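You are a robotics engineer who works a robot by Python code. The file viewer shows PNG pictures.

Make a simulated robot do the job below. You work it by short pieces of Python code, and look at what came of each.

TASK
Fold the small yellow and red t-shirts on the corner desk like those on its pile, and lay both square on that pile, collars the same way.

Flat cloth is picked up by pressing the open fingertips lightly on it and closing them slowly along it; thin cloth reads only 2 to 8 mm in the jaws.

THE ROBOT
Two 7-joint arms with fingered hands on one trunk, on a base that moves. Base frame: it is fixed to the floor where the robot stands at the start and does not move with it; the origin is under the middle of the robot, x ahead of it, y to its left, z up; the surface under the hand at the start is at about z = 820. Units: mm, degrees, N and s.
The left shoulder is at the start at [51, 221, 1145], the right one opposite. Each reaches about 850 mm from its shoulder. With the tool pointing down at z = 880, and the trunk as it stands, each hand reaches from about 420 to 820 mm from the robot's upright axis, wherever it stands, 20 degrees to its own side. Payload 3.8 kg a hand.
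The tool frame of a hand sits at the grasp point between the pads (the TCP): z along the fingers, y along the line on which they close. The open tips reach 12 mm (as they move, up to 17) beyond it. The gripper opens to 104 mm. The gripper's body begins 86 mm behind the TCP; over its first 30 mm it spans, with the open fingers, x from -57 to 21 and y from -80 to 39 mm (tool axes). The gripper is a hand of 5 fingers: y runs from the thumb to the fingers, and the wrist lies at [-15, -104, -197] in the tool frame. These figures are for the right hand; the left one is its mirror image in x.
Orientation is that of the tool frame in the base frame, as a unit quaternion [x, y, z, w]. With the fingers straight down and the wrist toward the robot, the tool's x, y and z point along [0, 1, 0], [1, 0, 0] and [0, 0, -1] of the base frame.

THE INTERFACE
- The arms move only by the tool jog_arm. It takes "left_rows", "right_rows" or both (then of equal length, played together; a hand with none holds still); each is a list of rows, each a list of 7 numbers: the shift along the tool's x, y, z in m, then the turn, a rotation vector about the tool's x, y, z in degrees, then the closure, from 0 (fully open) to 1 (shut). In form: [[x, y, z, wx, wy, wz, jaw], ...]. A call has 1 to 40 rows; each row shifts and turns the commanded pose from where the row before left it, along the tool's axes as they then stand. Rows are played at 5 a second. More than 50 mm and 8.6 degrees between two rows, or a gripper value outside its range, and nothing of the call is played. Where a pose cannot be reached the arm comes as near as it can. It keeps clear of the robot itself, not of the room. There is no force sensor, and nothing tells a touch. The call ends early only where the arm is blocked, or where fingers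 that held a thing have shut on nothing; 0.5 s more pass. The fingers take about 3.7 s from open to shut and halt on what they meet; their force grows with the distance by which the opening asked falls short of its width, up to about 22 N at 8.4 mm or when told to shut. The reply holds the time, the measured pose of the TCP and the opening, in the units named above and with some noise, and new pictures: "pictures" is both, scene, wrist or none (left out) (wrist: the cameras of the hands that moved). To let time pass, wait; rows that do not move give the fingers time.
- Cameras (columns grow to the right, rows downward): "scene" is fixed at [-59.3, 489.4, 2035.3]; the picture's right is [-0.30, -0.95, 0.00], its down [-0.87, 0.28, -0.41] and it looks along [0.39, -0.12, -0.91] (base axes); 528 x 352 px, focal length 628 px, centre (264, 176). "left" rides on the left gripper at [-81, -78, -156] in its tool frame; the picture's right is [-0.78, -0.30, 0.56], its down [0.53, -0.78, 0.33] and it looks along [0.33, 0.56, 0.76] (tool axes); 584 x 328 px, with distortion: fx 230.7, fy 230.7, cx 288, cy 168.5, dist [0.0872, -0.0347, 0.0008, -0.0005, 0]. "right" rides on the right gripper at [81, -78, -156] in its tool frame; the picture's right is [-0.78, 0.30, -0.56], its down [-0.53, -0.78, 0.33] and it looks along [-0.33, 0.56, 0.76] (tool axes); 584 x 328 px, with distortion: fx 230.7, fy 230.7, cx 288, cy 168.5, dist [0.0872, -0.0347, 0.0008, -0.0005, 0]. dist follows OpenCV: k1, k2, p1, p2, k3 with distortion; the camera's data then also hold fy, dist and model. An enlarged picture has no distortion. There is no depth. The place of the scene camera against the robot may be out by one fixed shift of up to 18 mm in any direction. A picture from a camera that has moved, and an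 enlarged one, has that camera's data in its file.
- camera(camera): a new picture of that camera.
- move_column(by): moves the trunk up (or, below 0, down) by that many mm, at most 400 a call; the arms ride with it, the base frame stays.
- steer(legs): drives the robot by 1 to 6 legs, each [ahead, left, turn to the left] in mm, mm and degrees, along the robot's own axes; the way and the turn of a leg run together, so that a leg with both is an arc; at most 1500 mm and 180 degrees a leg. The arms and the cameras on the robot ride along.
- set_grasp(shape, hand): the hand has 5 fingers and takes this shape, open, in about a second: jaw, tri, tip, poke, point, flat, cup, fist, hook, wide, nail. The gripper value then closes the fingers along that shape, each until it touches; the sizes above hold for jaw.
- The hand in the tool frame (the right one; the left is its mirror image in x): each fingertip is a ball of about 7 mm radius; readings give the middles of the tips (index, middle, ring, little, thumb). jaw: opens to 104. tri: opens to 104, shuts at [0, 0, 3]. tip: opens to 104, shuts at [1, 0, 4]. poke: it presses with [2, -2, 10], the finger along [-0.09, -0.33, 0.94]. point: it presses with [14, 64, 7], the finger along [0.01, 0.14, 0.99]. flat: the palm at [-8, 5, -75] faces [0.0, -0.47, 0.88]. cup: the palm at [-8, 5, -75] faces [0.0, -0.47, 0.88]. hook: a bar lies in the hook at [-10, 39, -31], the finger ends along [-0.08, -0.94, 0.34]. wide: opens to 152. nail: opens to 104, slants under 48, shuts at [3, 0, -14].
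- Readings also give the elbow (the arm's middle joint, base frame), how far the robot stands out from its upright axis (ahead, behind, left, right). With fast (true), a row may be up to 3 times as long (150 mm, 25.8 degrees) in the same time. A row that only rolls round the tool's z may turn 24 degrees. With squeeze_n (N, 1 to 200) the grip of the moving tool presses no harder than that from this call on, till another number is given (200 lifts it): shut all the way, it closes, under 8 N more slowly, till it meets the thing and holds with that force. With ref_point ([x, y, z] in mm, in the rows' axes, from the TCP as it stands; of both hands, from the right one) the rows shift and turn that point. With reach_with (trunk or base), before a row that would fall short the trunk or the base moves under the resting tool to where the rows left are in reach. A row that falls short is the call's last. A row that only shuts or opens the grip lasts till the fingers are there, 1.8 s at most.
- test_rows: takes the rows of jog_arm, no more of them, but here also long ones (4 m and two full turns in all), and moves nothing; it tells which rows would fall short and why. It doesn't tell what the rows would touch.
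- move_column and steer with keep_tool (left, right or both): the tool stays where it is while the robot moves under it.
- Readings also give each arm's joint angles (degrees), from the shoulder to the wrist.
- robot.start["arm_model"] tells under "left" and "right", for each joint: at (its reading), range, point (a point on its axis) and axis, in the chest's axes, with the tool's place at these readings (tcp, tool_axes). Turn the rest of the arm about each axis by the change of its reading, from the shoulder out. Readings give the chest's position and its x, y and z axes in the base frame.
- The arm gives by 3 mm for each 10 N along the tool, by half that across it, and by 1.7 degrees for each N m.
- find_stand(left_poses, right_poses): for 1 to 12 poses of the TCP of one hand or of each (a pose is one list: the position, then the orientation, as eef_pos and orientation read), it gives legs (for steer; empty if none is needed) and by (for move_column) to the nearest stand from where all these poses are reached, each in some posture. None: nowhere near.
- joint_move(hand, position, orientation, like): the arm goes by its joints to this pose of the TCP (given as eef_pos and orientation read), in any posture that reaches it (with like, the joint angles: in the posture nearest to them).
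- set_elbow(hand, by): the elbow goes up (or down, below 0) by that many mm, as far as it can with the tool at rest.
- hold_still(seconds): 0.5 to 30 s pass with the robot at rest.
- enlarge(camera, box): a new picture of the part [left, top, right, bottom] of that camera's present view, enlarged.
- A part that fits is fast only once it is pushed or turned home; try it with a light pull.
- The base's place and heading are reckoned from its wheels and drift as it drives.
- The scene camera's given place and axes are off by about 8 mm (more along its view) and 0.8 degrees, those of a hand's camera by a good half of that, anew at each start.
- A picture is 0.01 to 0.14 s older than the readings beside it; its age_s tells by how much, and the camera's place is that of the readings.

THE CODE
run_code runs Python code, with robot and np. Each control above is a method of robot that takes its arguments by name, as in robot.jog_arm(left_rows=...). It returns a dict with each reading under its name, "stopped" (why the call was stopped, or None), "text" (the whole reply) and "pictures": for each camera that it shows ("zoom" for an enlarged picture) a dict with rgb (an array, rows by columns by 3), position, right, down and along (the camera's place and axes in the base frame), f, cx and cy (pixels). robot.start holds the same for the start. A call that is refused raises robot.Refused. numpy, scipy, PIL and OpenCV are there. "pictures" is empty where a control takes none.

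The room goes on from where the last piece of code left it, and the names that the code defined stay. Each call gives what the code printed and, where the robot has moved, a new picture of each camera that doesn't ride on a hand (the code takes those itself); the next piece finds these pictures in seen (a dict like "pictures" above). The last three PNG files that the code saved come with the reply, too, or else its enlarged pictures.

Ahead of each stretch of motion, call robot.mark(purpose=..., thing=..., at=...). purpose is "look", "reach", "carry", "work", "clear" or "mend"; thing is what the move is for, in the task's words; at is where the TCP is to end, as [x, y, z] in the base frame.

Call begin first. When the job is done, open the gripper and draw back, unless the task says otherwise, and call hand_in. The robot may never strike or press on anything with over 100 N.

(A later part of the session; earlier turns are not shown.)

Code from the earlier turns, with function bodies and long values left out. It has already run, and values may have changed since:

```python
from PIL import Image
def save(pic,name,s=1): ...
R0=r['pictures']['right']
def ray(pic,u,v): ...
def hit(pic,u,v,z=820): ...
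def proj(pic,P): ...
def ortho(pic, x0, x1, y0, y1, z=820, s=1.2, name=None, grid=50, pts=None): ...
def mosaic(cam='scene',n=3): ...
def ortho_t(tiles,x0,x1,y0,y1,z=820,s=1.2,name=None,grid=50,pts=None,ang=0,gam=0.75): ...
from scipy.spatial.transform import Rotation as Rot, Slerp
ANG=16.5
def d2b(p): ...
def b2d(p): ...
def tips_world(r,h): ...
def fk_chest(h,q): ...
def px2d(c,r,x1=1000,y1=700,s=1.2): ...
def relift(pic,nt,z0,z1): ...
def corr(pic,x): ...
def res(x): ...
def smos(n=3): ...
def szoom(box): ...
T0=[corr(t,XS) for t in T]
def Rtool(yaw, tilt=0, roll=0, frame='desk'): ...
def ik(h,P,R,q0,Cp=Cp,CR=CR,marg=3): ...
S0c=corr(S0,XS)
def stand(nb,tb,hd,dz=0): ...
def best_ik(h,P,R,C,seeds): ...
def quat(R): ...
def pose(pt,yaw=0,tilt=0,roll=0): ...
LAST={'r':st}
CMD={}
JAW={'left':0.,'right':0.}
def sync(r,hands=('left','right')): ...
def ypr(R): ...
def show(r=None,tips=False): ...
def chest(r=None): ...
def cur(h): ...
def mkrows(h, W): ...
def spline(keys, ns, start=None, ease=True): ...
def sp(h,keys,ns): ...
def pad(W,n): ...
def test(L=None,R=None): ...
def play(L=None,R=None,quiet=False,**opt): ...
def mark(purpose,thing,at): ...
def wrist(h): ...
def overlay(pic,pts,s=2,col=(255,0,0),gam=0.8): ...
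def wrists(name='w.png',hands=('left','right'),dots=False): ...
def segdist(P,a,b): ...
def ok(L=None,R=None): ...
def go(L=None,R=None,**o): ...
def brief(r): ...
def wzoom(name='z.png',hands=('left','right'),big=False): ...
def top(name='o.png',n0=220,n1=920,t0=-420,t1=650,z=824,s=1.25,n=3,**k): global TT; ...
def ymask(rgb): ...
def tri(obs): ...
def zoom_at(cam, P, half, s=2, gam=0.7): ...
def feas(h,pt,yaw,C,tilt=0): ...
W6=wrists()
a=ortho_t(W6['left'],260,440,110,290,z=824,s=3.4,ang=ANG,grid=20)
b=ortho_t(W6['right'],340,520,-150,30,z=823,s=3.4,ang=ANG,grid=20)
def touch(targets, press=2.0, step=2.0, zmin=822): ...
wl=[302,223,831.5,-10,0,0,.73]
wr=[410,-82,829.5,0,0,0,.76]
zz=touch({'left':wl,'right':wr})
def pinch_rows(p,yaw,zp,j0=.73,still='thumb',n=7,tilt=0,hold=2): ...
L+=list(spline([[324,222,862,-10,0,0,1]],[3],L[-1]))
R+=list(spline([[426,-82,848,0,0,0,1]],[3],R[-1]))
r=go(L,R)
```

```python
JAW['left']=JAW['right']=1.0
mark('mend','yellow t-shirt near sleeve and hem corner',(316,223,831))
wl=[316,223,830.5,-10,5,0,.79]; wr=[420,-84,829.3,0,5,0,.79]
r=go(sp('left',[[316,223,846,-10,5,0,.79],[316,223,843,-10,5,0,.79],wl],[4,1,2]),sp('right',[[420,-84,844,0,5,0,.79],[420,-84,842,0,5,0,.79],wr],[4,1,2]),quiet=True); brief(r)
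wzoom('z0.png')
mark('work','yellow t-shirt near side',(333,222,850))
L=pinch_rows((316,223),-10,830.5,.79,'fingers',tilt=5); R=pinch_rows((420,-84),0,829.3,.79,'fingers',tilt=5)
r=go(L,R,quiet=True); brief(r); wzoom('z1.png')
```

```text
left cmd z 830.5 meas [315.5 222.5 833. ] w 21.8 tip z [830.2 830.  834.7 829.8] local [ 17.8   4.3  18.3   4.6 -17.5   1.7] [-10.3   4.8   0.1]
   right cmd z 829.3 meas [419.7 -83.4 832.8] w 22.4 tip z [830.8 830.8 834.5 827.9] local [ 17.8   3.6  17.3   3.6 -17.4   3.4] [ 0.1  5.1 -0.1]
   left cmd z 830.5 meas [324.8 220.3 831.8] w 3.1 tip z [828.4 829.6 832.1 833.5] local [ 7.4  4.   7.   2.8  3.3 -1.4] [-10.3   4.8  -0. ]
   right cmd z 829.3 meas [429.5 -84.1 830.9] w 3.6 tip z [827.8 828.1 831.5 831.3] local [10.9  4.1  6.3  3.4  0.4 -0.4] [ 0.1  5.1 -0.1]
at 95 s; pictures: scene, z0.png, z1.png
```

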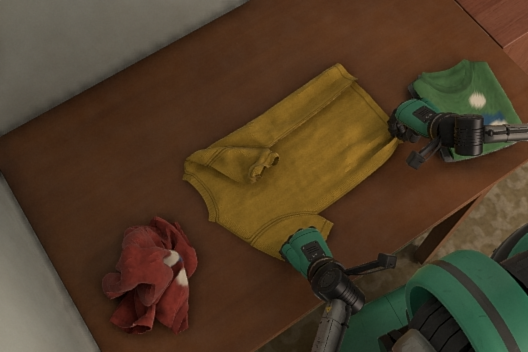

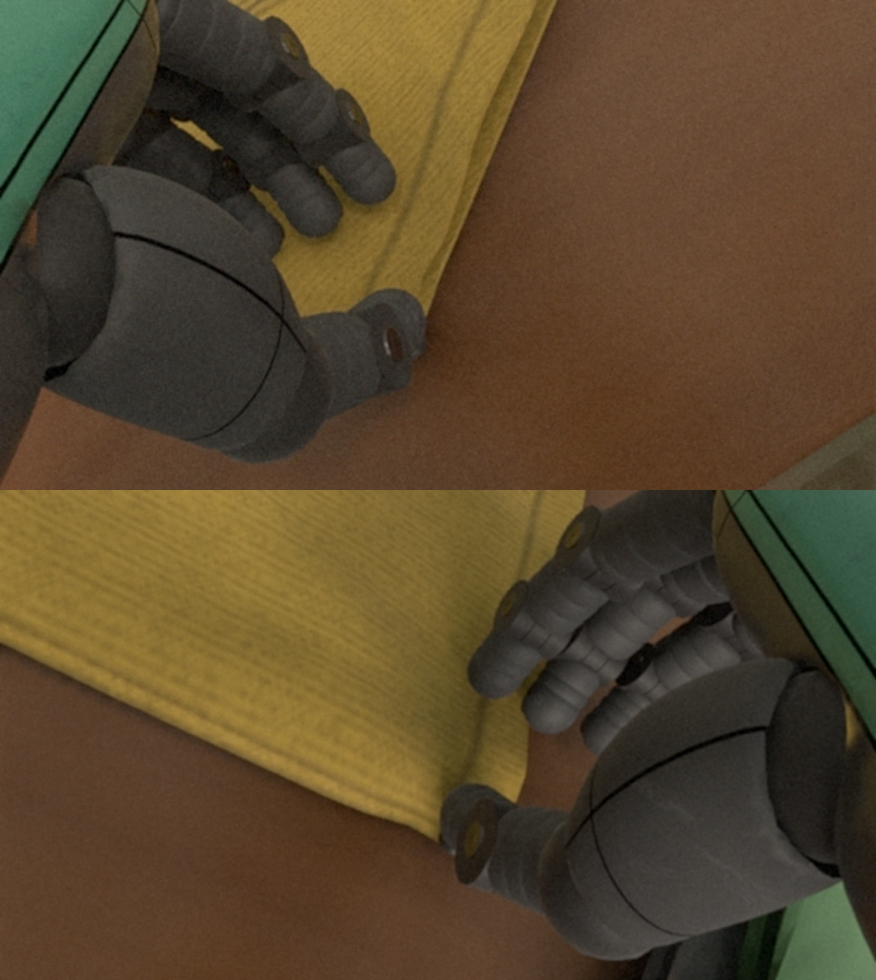

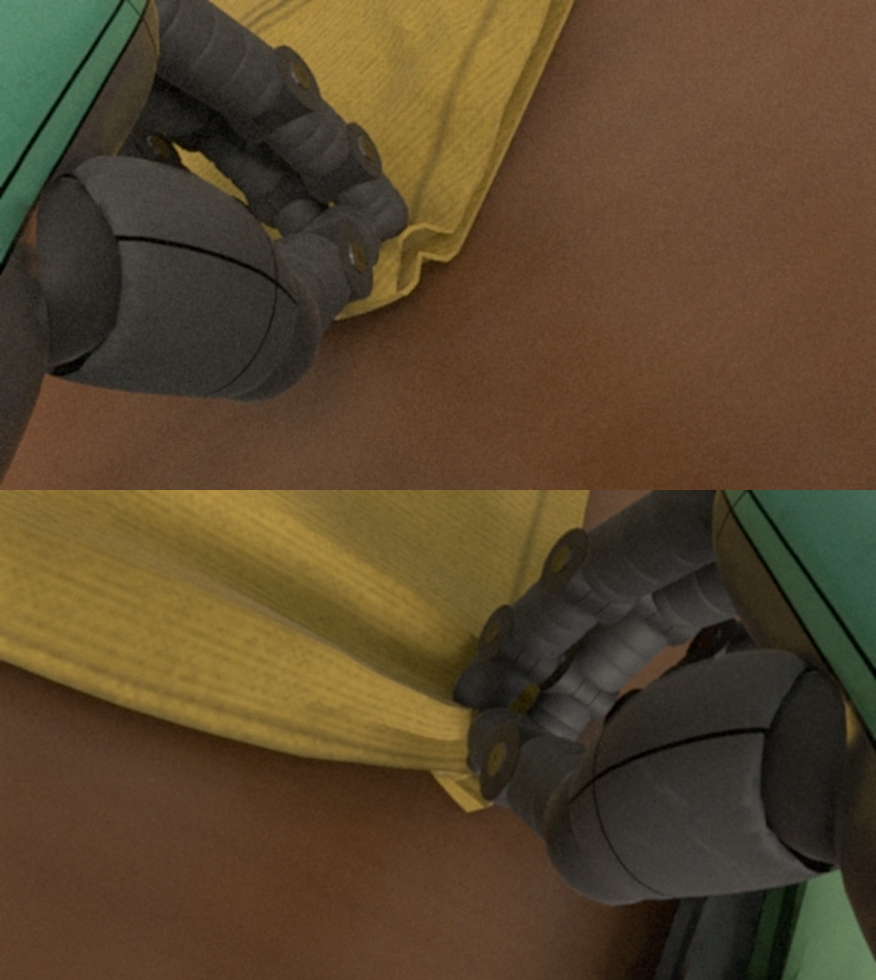

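```python
mark('work','yellow t-shirt near side',(575,224,858))
L=sp('left',[[336,222,862,-10,3,0,1],[385,223,920,-6,-2,0,1],[462,224,950,0,-8,0,1],[530,225,915,5,-15,0,1],[575,226,860,8,-20,0,1]],[3,3,4,4,4])
R=sp('right',[[435,-83,846,0,3,0,1],[452,-82,866,0,-2,0,1],[476,-81,875,0,-10,0,1],[497,-80,864,0,-18,0,1],[512,-79,847,0,-24,0,1]],[3,3,4,4,4])
r=go(L,R)
top(n0=350,n1=780,t0=-160,t1=400,s=2.2);
wzoom(big=True);
```

```text
STOPPED time: 96.4
left_eef_pos: [289.1, 317.8, 905.2]
left_orientation: [0.649, 0.761, -0.002, -0.002]
left_width: 0.0
left_shape: jaw
left_fingertips: [[-5.5, 6.9, 4.7], [11.2, 4.6, 3.1], [27.2, 3.6, 0.0], [42.6, 4.7, -12.0], [1.1, -1.7, 2.2]]
left_joint angles: [-22.3, 68.9, -12.3, 138.2, 17.4, -60.2, 60.1]
left_elbow: [-74.1, 508.1, 1167.9]
right_eef_pos: [451.9, 47.5, 861.6]
right_orientation: [0.598, 0.802, -0.002, 0.003]
right_width: 2.8
right_shape: jaw
right_fingertips: [[4.8, 10.9, 3.6], [-11.2, 6.3, 3.4], [-27.8, 3.8, 1.0], [-42.7, 5.0, -12.3], [-0.4, -0.1, -0.3]]
right_joint angles: [38.7, 32.2, -68.1, 104.3, 14.0, -70.2, 60.6]
right_elbow: [233.1, -300.0, 1078.9]
left joints allow a turn about the tool's z of: [50.0, -90.0]
right joints allow a turn about the tool's z of: [80.0, -200.0]
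trunk travel left (down, up): [-353.0, 103.0]
robot x, y, heading: [-4.3, 26.5, 8.2]
stands out: [510.0, 340.0, 570.0, 420.0]
chest position: [-23.6, 19.1, 1282.5]
chest axes: [[0.9887, 0.1468, -0.0292], [-0.1469, 0.9892, 0.0], [0.0289, 0.0043, 0.9996]]
stopped in row 6 (left hand): the held thing left the tool; the commanded pose is now the measured one
t 96.4 stopped: stopped in row 6 (left hand): the held thing left the tool; the commanded pose is now the measured one
left [367.5 222.6 905.2] ypr [-7.4 -0.3  0. ] w 0.0 cmd-meas [0. 0. 0.] q [-22, 69, -12, 138, 17, -60, 60] elb [  73.  508. 1168.]
right [446.8 -82.8 861.6] ypr [ 0.1  0.  -0.4] w 2.8 cmd-meas [0. 0. 0.] q [39, 32, -68, 104, 14, -70, 61] elb [ 138. -354. 1079.]
at 96 s; pictures: scene, o.png, z.png
```

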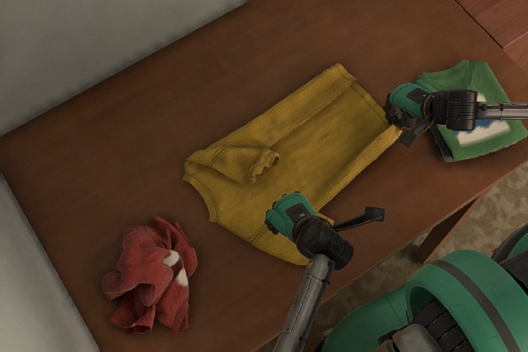

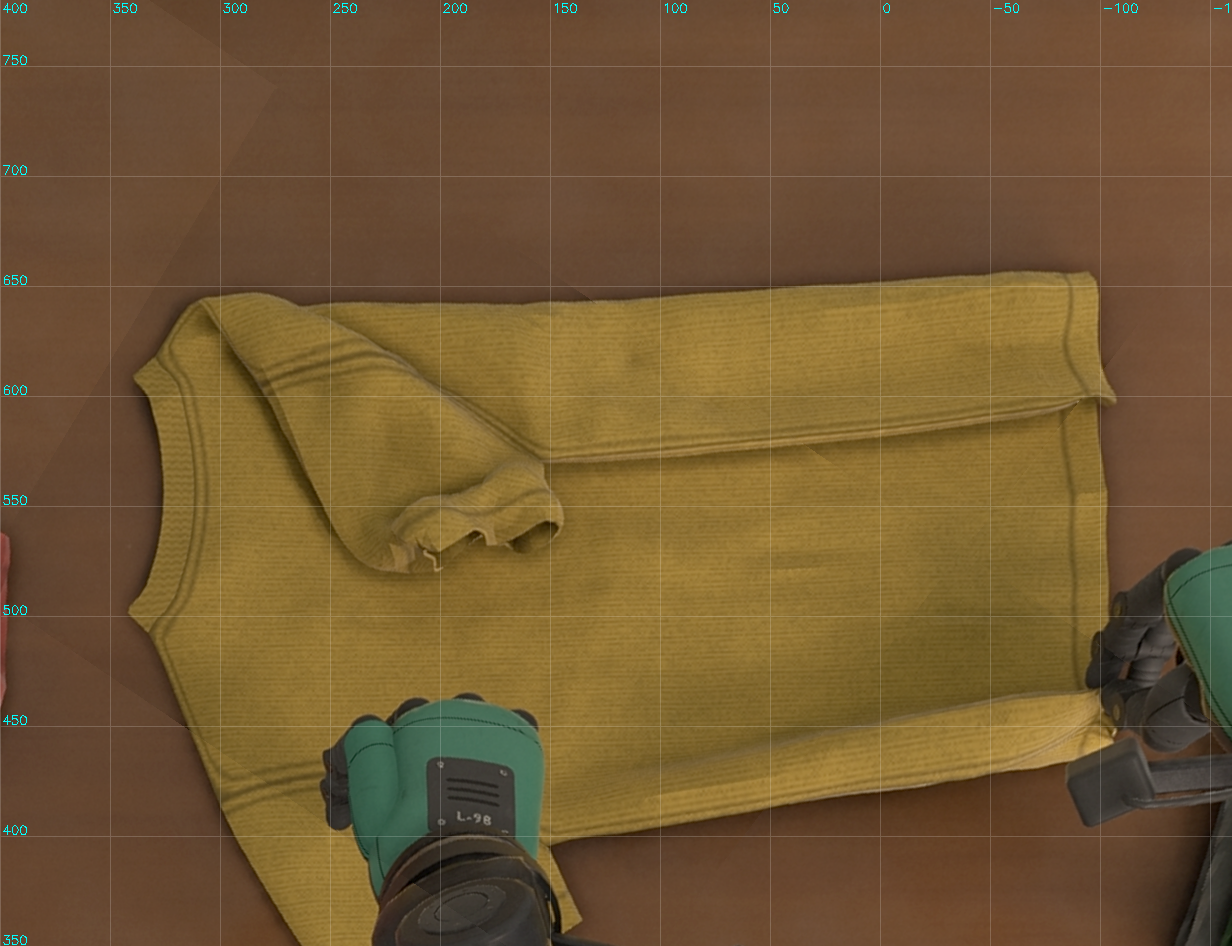

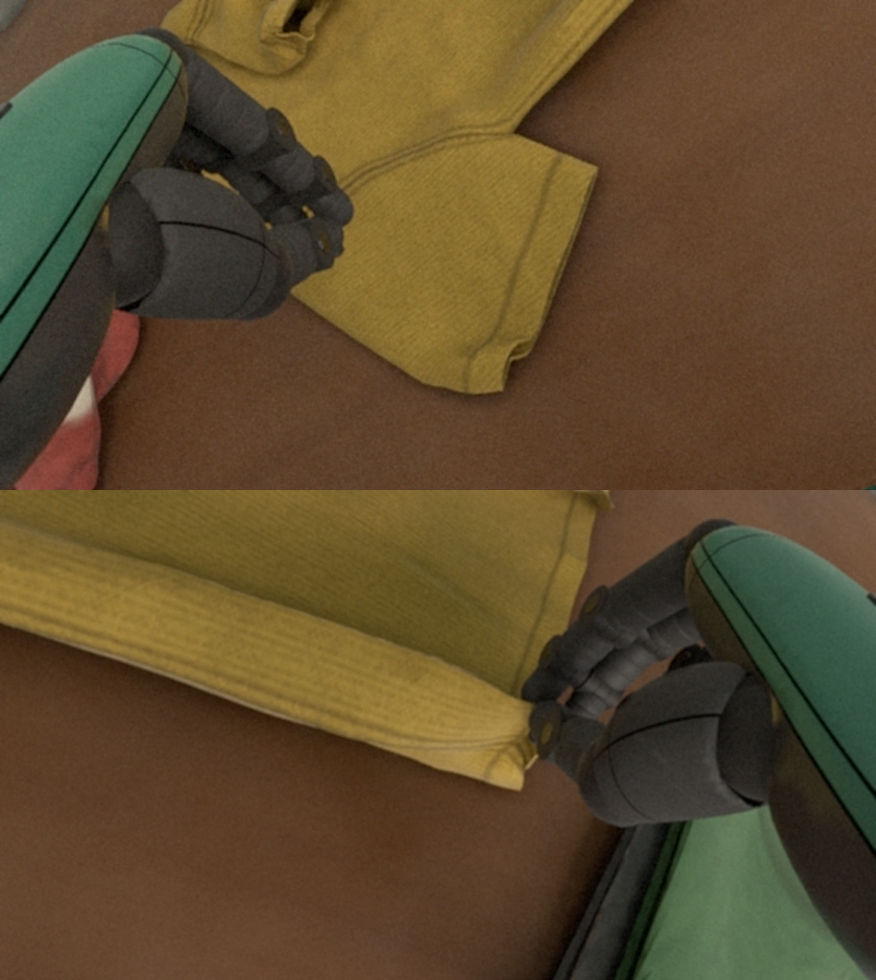

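```python
JAW['left']=JAW['right']=1.0
zl,a=zoom_at('left',(335,215,826),100)
ortho_t(zl,270,420,130,290,z=824,s=5,ang=ANG,grid=20,name='a.png');
```

```text
at 96 s; pictures: a.png
```

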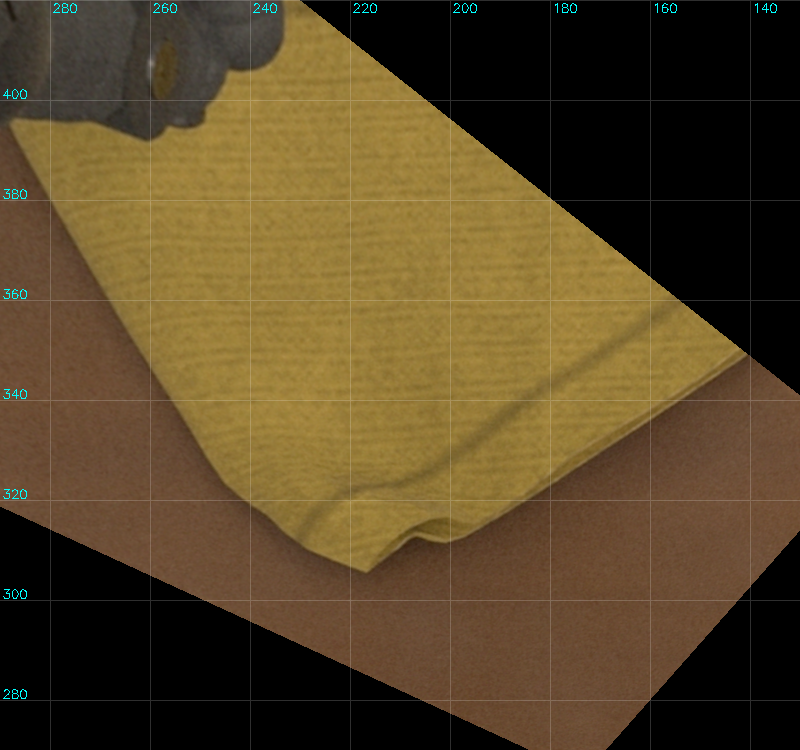

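```python
mark('mend','yellow t-shirt near sleeve',(328,219,830))
wl=[328,219,830,-5,4,0,.69]
r=go(sp('left',[[330,219,852,-5,4,0,.69],[328,219,843,-5,4,0,.69],wl],[5,1,2]),quiet=True); brief(r)
mark('work','yellow t-shirt near side',(350,220,865))
L=pinch_rows((328,219),-5,830,.69,'fingers',tilt=4,n=8)
r=go(L,quiet=True); brief(r); 
r=go(sp('left',[[352,220,866,-5,2,0,1]],[3]),quiet=True); brief(r); wzoom('z1.png',hands=('left',));
```

```text
left cmd z 830.0 meas [328.3 217.7 832.8] w 33.9 tip z [830.3 830.3 834.4 829.7] local [ 23.6   4.1  23.3   4.  -24.7   1.5] [-5.2  3.8 -0.1]
   right cmd z 861.6 meas [446.5 -83.  861.5] w 2.8 tip z [857.9 858.2 860.7 861.8] local [10.9  3.6  6.3  3.4 -0.1 -0.3] [ 0.1 -0.  -0.3]
   left cmd z 830.0 meas [342.8 216.4 831.6] w 5.6 tip z [828.7 829.8 831.7 831.8] local [12.2  3.8  7.5  2.3 -2.1 -0.3] [-5.2  4.  -0.2]
   right cmd z 861.6 meas [446.9 -83.1 861.4] w 2.8 tip z [857.8 858.1 860.6 861.7] local [10.9  3.6  6.3  3.4 -0.1 -0.3] [ 0.1 -0.  -0.3]
   left cmd z 866.0 meas [352.7 220.  866.2] w 2.2 tip z [860.9 863.1 866.  866.8] local [11.9  5.7  5.6  3.3 -1.1 -0.6] [-5.1  1.9 -0.1]
   right cmd z 861.6 meas [447.1 -82.7 861.4] w 2.8 tip z [857.8 858.1 860.6 861.7] local [10.9  3.6  6.3  3.4 -0.1 -0.3] [ 0.1  0.  -0.4]
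at 102 s; pictures: scene, z1.png
```

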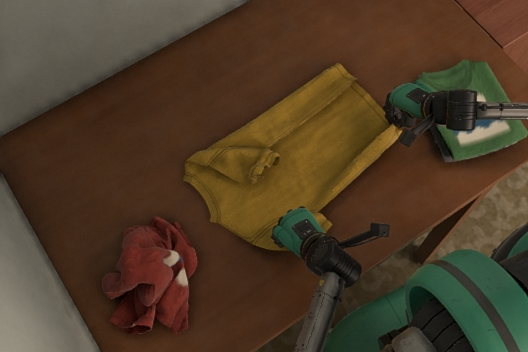

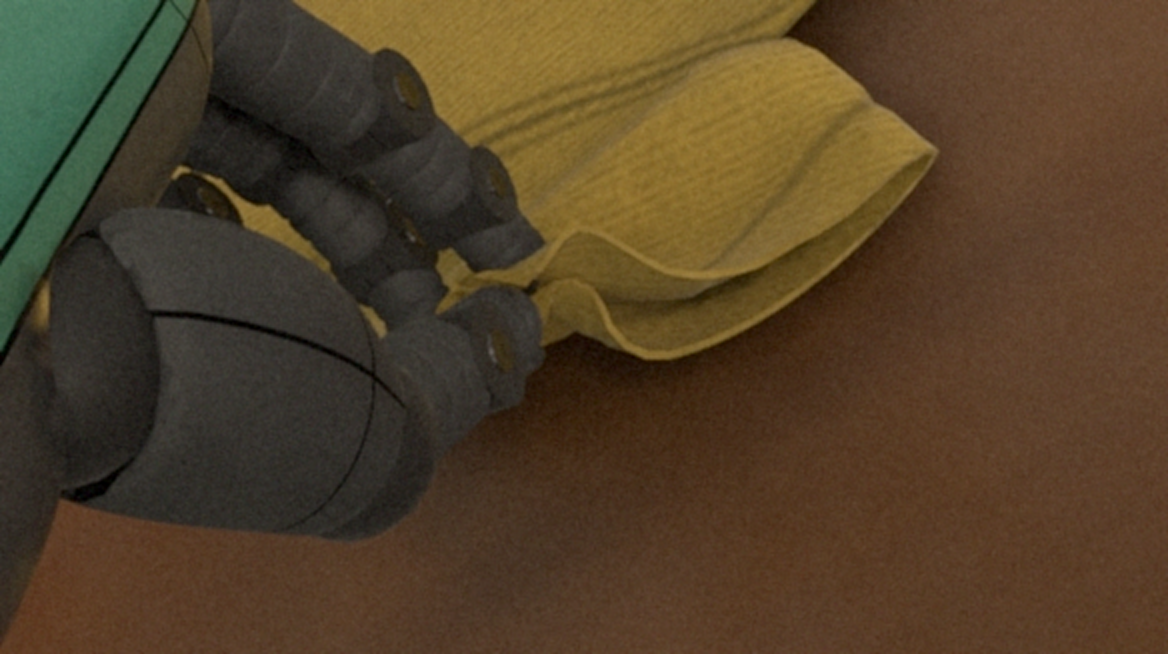

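```python
mark('work','yellow t-shirt near side',(560,224,858))
L=sp('left',[[395,221,912,-4,-2,0,1],[462,222,936,0,-8,0,1],[522,224,906,4,-15,0,1],[560,225,860,6,-20,0,1]],[3,4,4,4])
R=sp('right',[[458,-82,868,0,-3,0,1],[476,-81,873,0,-10,0,1],[497,-80,863,0,-18,0,1],[512,-79,847,0,-24,0,1]],[3,4,4,4])
r=go(L,R)
top(n0=350,n1=780,t0=-160,t1=400,s=2.2);
wzoom(big=True);
```

```text
t 105.8 stopped: None
left [560.9 224.1 859.3] ypr [  5.9 -19.9   0.1] w 0.0 cmd-meas [-0.9  0.9  0.7] q [33, 34, -32, 80, 34, -79, 34] elb [ 227.  367. 1081.]
right [512.2 -79.  846.7] ypr [ -0.  -23.8   0.1] w 2.8 cmd-meas [-0.2  0.   0.3] q [52, 12, -63, 64, 41, -76, 37] elb [ 219. -267. 1108.]
at 106 s; pictures: scene, o.png, z.png
```

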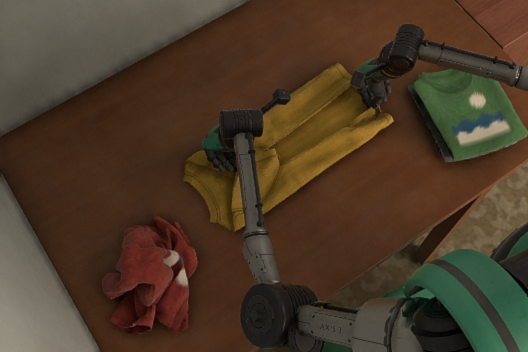

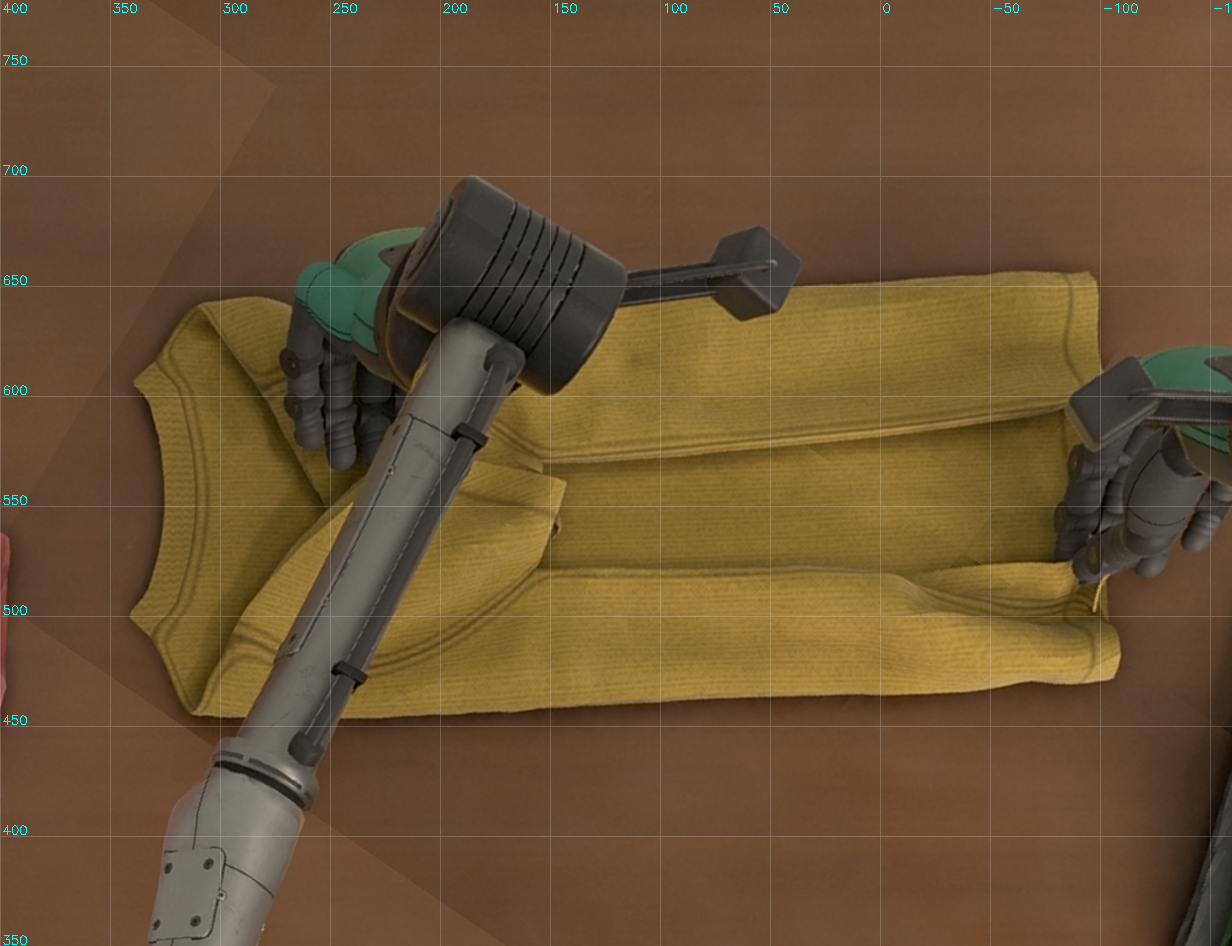

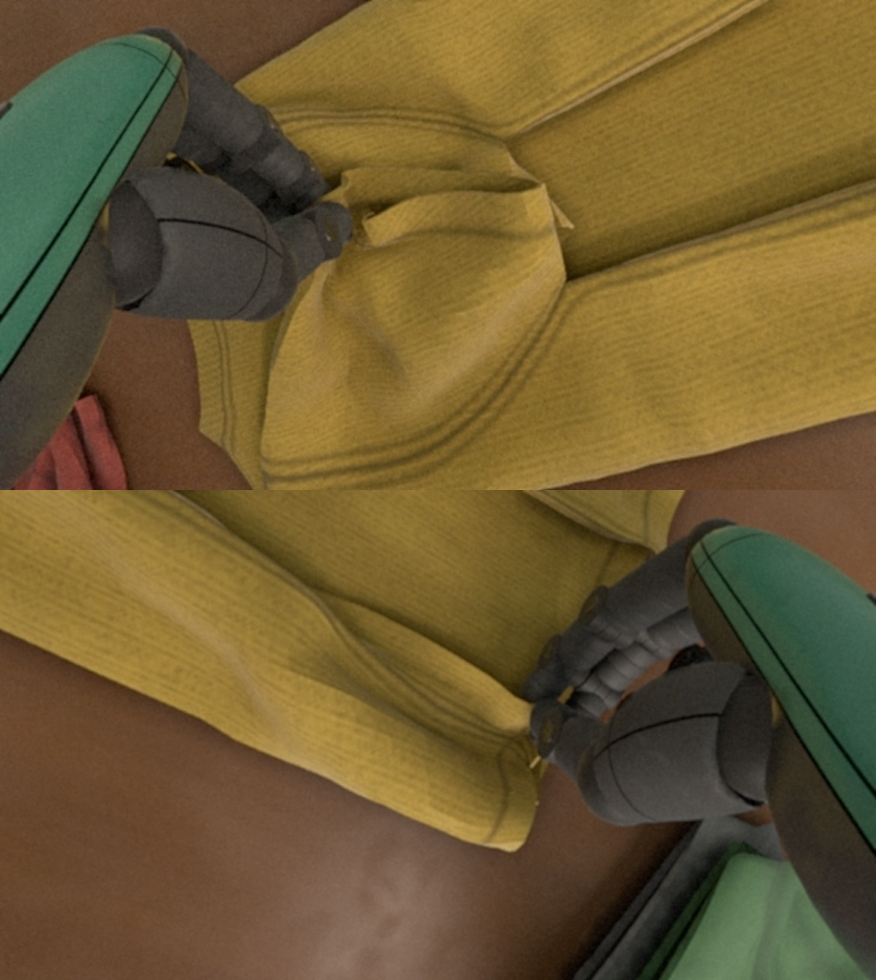

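```python
mark('work','yellow t-shirt near side',(578,225,853))
go(sp('left',[[578,225,853,6,-20,0,1]],[3]),sp('right',[[532,-79,843,0,-24,0,1]],[3]),quiet=True)
mark('clear','yellow t-shirt near side',(600,215,935))
L=sp('left',[[585,225,855,6,-20,0,.8],[603,225,875,4,-16,0,.73],[600,215,935,-12,-4,0,.7]],[4,3,3])
R=sp('right',[[539,-79,845,0,-24,0,.8],[556,-80,865,0,-18,0,.73],[545,-90,925,14,-4,0,.7]],[4,3,3])
r=go(L,R)
top(n0=350,n1=780,t0=-160,t1=400,s=2.2);
wrists();
```

```text
left step too large 25.728054427734804 8.86077789693624
Traceback (most recent call last):
  File "code45", line 7, in <module>
    r=go(L,R)
  File "code13", line 17, in go
    if not ok(L,R): raise RuntimeError('not played')
                    ^^^^^^^^^^^^^^^^^^^^^^^^^^^^^^^^
RuntimeError: not played
at 107 s; pictures: scene
```

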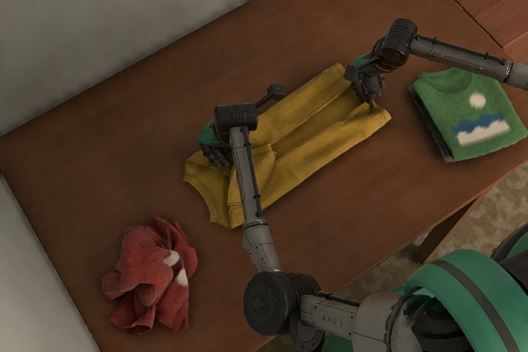

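```python
mark('clear','yellow t-shirt near side',(600,200,935))
L=sp('left',[[585,225,855,6,-20,0,.8],[603,225,875,4,-16,0,.73],[600,200,935,-16,-2,0,.7]],[4,3,5])
R=sp('right',[[539,-79,845,0,-24,0,.8],[556,-80,865,0,-18,0,.73],[540,-110,935,18,-2,0,.7]],[4,3,5])
r=go(L,R)
top(n0=250,n1=700,t0=-400,t1=400,s=1.6);
W7=wrists();
```

```text
t 110.2 stopped: None
left [600.8 198.9 935.2] ypr [-16.2  -1.8   0.3] w 31.9 cmd-meas [-0.8  1.1 -0.2] q [33, 39, -30, 90, 38, -67, 16] elb [ 221.  390. 1094.]
right [ 540.3 -110.6  934.6] ypr [18.  -1.9  0. ] w 30.5 cmd-meas [-0.3  0.6  0.4] q [52, 29, -60, 89, 41, -63, 25] elb [ 186. -349. 1122.]
at 110 s; pictures: scene, o.png, w.png
```

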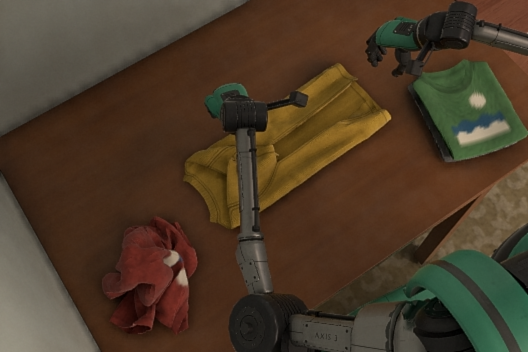

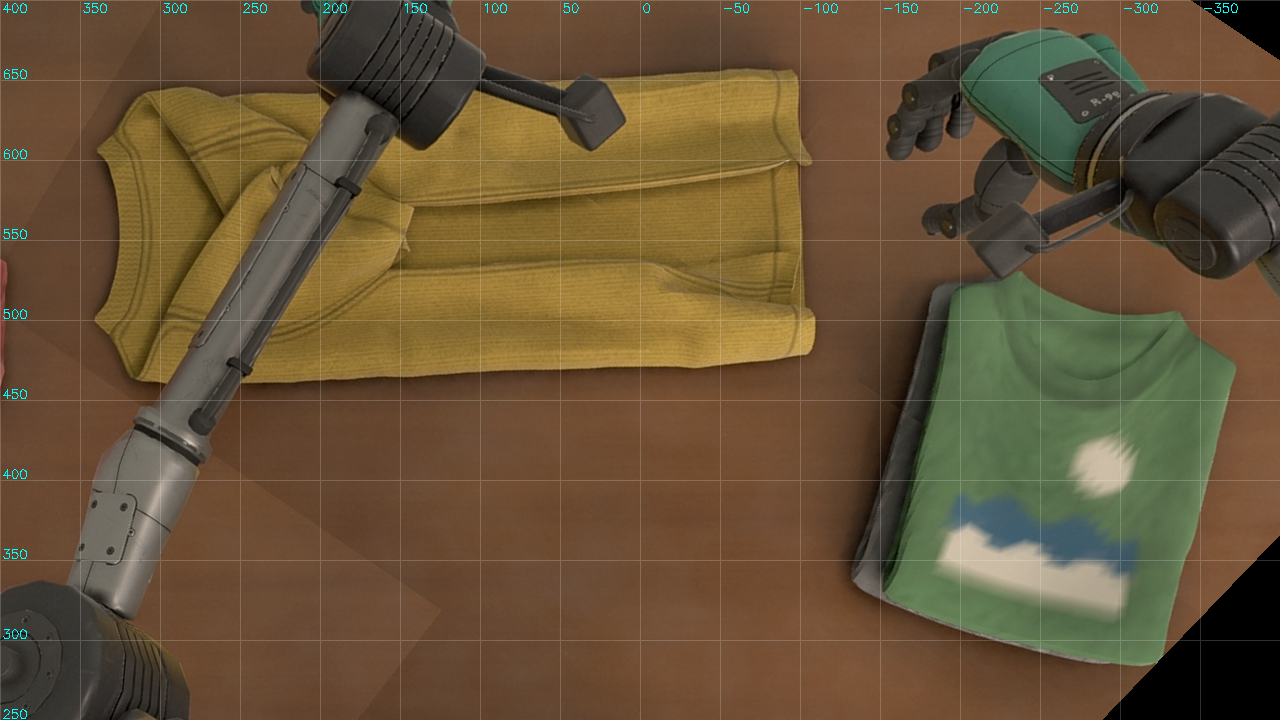

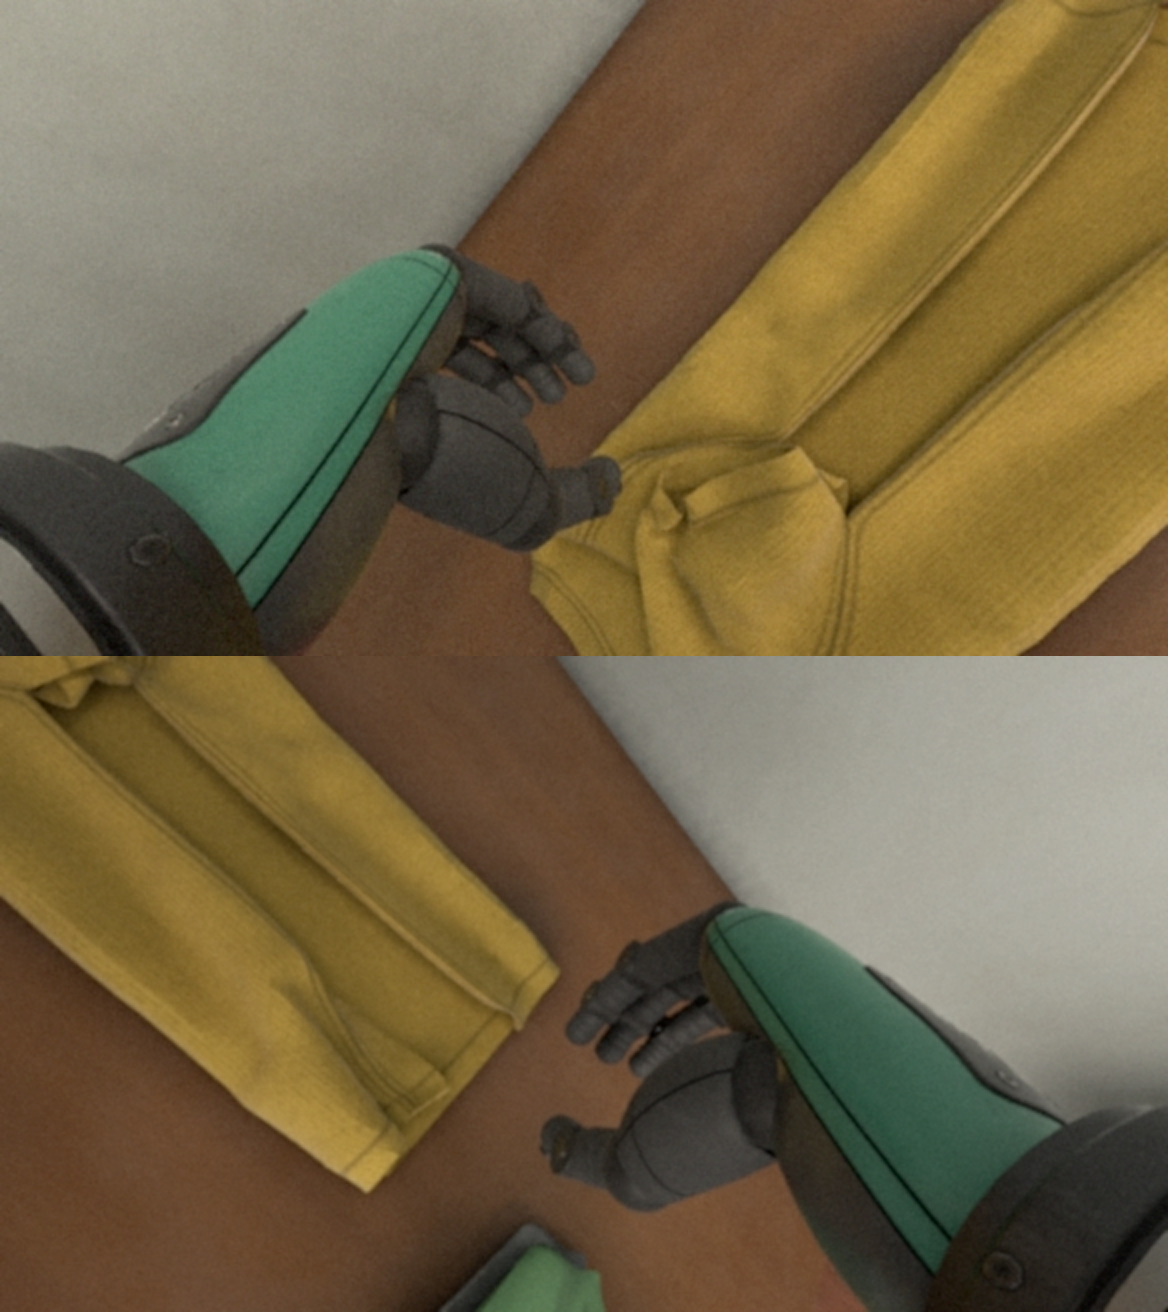

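```python
def suv(n,t,z=824): return proj(S0c,d2b([n,t,z]))
zr,b=zoom_at('right',(505,-215,840),60); Image.fromarray(b).save('b.png')
zs,c=zoom_at('scene',(470,-220,840),45); Image.fromarray(c).save('c.png')
for nm,(u,v),(n,t) in(('gray',(263.5,283),(517,-183)),('green',(265,295),(518,-197)),('tip',(300,308),(530,-237))):
    print(nm,tri([(W7['right'],(u,v)),(S0c,suv(n,t))]))
print('start view',tri([(R0,(1055/4*0+263.5,258)),(S0c,suv(530,-237))]))
C130=chest(); C0=(np.array([9.4,24.4,1151.1]),np.array([[0.979,0.1453,-0.1426],[-0.1469,0.9892,-0.0001],[0.141,0.0211,0.9898]]).T)
kk=[('left',(628,-88,835),-78),('left',(628,-88,835),-90),('right',(500,-90,835),100),('left',(620,100,1030),-90),('right',(490,100,1030),90),('left',(615,300,855),-100),('right',(487,300,855),75),('right',(487,300,855),60)]
for nm,C in(('130',C130),('0',C0)): print(nm,[round(feas(h,pt,yaw,C)[0]) for h,pt,yaw in kk])
for nb,tb,hd in((10,45,-4),(20,60,-4),(30,60,-2)):
    C=stand(nb,tb,hd,0); print(nb,tb,hd,[round(feas(h,pt,yaw,C)[0]) for h,pt,yaw in kk])
```

```text
gray (array([ 515.24190436, -176.87858698,  833.00179274]), [1.8, 1.8])
green (array([ 494.38037674, -156.53786018,  892.41349397]), [0.9, 0.9])
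tip (array([ 528.10043004, -233.7834868 ,  829.7158018 ]), [0.2, 0.2])
start view (array([ 521.06998949, -220.26753179,  848.92253393]), [1.3, 1.3])
130 [26, 39, 0, 0, 0, 23, 52, 45]
0 [0, 0, 0, 0, 0, 0, 21, 16]
10 45 -4 [0, 5, 0, 0, 0, 0, 0, 0]
20 60 -4 [0, 3, 0, 0, 0, 0, 0, 0]
30 60 -2 [0, 3, 0, 0, 0, 0, 0, 0]
at 110 s; pictures: b.png, c.png
```

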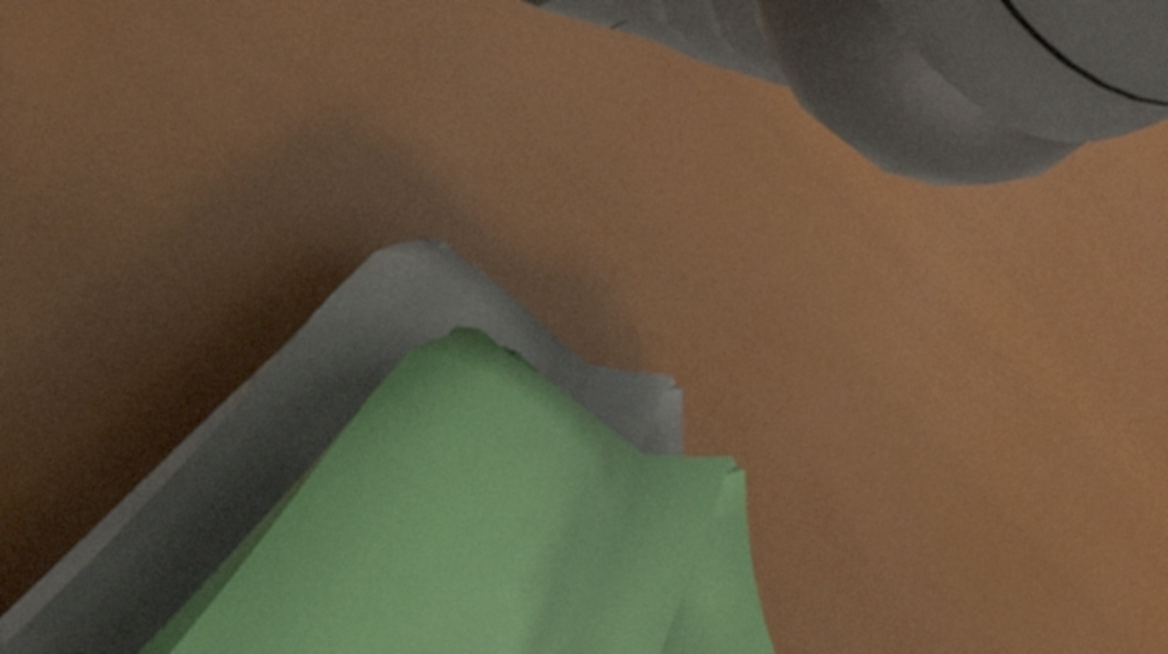

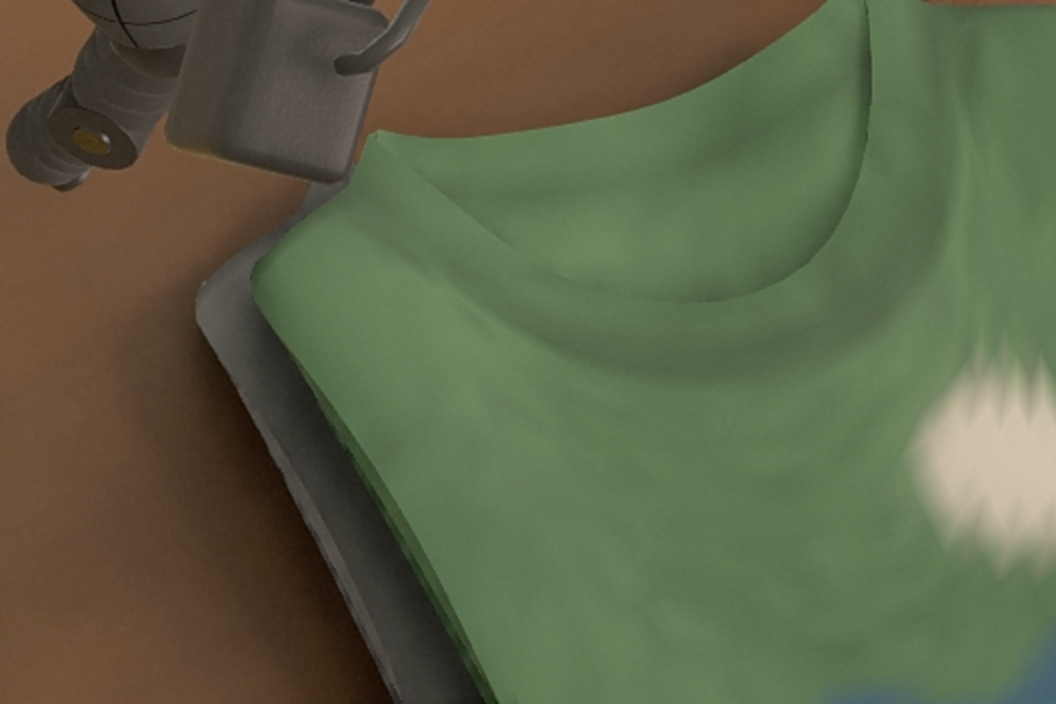

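```python
def ruv(n,t): return proj(R0,d2b([n,t,820]))
print('green tip',tri([(zr,(738/2,458/2)),(R0,ruv(523,-238)),(zs,(378/2,130/2))]),tri([(zr,(738/2,458/2)),(R0,ruv(523,-238))]))
print('gray tip',tri([(zr,(676/2,376/2)),(R0,ruv(530,-229))]))
print('gray corner',tri([(zr,(420/2,240/2)),(R0,ruv(520,-185)),(zs,(200/2,288/2))]))
print('green corner',tri([(zr,(465/2,328/2)),(R0,ruv(511,-193)),(zs,(255/2,268/2))]))
a=ortho_t(T0,250,570,-400,-100,z=848,s=3,ang=ANG,grid=20,name='a.png')
```

```text
green tip (array([ 520.85799624, -220.62953939,  850.53606867]), [1.9, 0.8, 1.2]) (array([ 520.77898448, -219.5201191 ,  851.19311693]), [1.3, 1.3])
gray tip (array([ 530.06902804, -223.86662335,  825.78581203]), [2.0, 2.0])
gray corner (array([ 517.72047414, -178.6277713 ,  837.06857005]), [1.4, 1.1, 1.8])
green corner (array([ 508.13434148, -177.52530532,  858.57487722]), [0.5, 1.3, 1.7])
at 110 s; pictures: a.png
```

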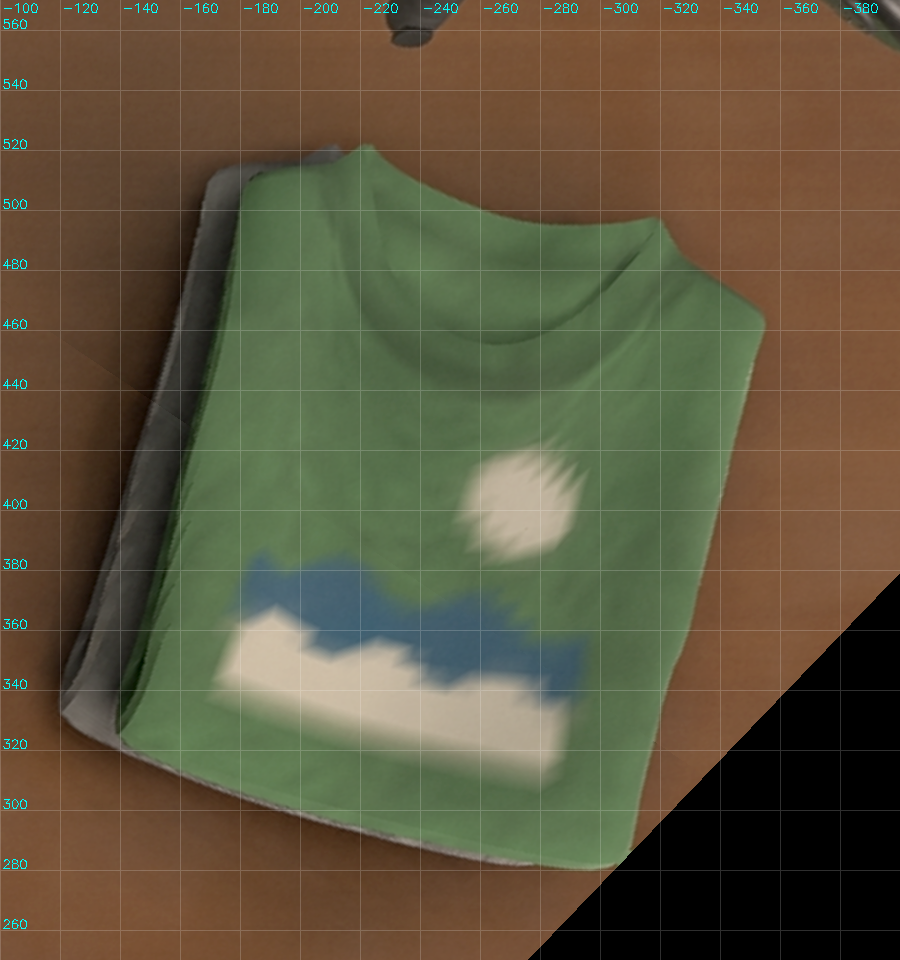

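```python
print(robot.find_stand(left_poses=[pose((628,-88,833),-80),pose((620,100,1030),-90),pose((615,300,860),-100,15)],right_poses=[pose((502,-90,833),100,4),pose((490,100,1030),90),pose((487,300,860),72)])['text'])
# chest model from the two known heights
def chest_at(dz,nb=None,tb=None,hd=None):
    pitch=np.interp(dz,[-220,0,130,230],[19,8.2,1.7,0]); x=np.interp(dz,[-220,0,130,230],[65,13.5,-19.5,-35])
    rb=LAST['r']['robot x, y, heading']; o=np.array([rb[0],rb[1],0.]); hb=rb[2]
    if nb is not None: o=d2b([nb,tb,0]); hb=hd+ANG
    Rb=Rot.from_euler('z',hb,degrees=True).as_matrix()
    return o+Rb@np.array([x,0,1151+dz]),Rb@Rot.from_euler('y',pitch,degrees=True).as_matrix()
for dz in(0,-60,-100): print(dz,[round(feas(h,pt,yaw,chest_at(dz))[0]) for h,pt,yaw in kk])
```

```text
legs: [[75.0, 75.0, 0.0]]
by: -200.0
0 [0, 0, 0, 0, 0, 0, 19, 14]
-60 [0, 0, 0, 0, 0, 0, 13, 9]
-100 [0, 0, 0, 0, 0, 0, 10, 7]
at 110 s; pictures: scene
```

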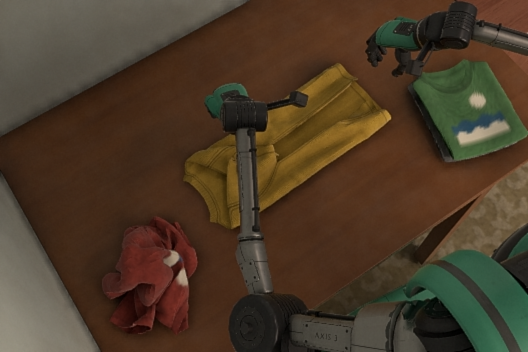

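```python
mark('reach','yellow t-shirt hem',(628,-85,870))
r=robot.move_column(by=-150,keep_tool='both'); sync(r); show(r); print(r['chest position'],r['chest axes'])
r=robot.steer(legs=[[15,36,5]]); sync(r); show(r); print(r['robot x, y, heading'],r['stands out'])
L=sp('left',[[620,40,925,-55,0,0,.68],[626,-82,868,-80,0,0,.66]],[7,7])
R=sp('right',[[525,-100,915,62,0,0,.68],[500,-88,868,98,3,0,.66]],[7,7])
print(ok(L,R))
```

```text
t 113.1 stopped: None
left [601.2 199.7 935.8] ypr [-16.2  -2.   -0.1] w 31.9 cmd-meas [0. 0. 0.] q [50, 45, -22, 107, 48, -89, 21] elb [277. 409. 977.]
right [ 541.1 -110.1  936.3] ypr [18.1 -1.9  0. ] w 30.5 cmd-meas [0. 0. 0.] q [69, 32, -52, 105, 50, -85, 30] elb [ 242. -373. 1008.]
[16.9, 25.4, 1129.6] [[0.9751, 0.1448, -0.1679], [-0.1469, 0.9892, -0.0001], [0.1661, 0.0247, 0.9858]]
t 114.7 stopped: None
left [602.  284.5 935.1] ypr [-11.1  -2.1  -0.1] w 31.9 cmd-meas [0. 0. 0.] q [49, 45, -22, 107, 48, -89, 21] elb [261. 466. 977.]
right [568.9 -29.2 935.3] ypr [23.1 -2.  -0.1] w 30.5 cmd-meas [0. 0. 0.] q [69, 32, -52, 105, 50, -85, 30] elb [ 294. -317. 1008.]
[6.7, 63.8, 13.5] [630.0, 350.0, 500.0, 440.0]
True
at 115 s; pictures: scene
```

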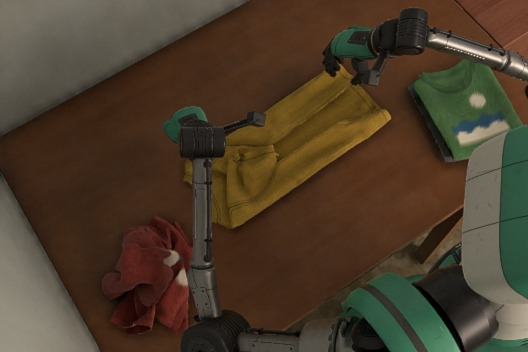

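```python
r=go(L,R)
W8=wrists(dots=True)
a=ortho_t(W8['left'],450,690,-150,30,z=826,s=3.2,ang=ANG,grid=20); b=ortho_t(W8['right'],450,690,-150,30,z=826,s=3.2,ang=ANG,grid=20)
Image.fromarray(np.hstack([a,b])).save('o.png')
```

```text
t 118.0 stopped: None
left [626.5 -81.8 867.7] ypr [-79.9   0.1   0.1] w 35.3 cmd-meas [-0.5 -0.2  0.3] q [75, -3, -49, 50, 67, -72, -40] elb [ 364.  224. 1021.]
right [500.3 -87.9 867.5] ypr [98.3  3.  -0.1] w 35.0 cmd-meas [-0.3 -0.1  0.5] q [58, 41, -44, 94, 96, -87, -61] elb [ 250. -352.  984.]
at 118 s; pictures: scene, w.png, o.png
```

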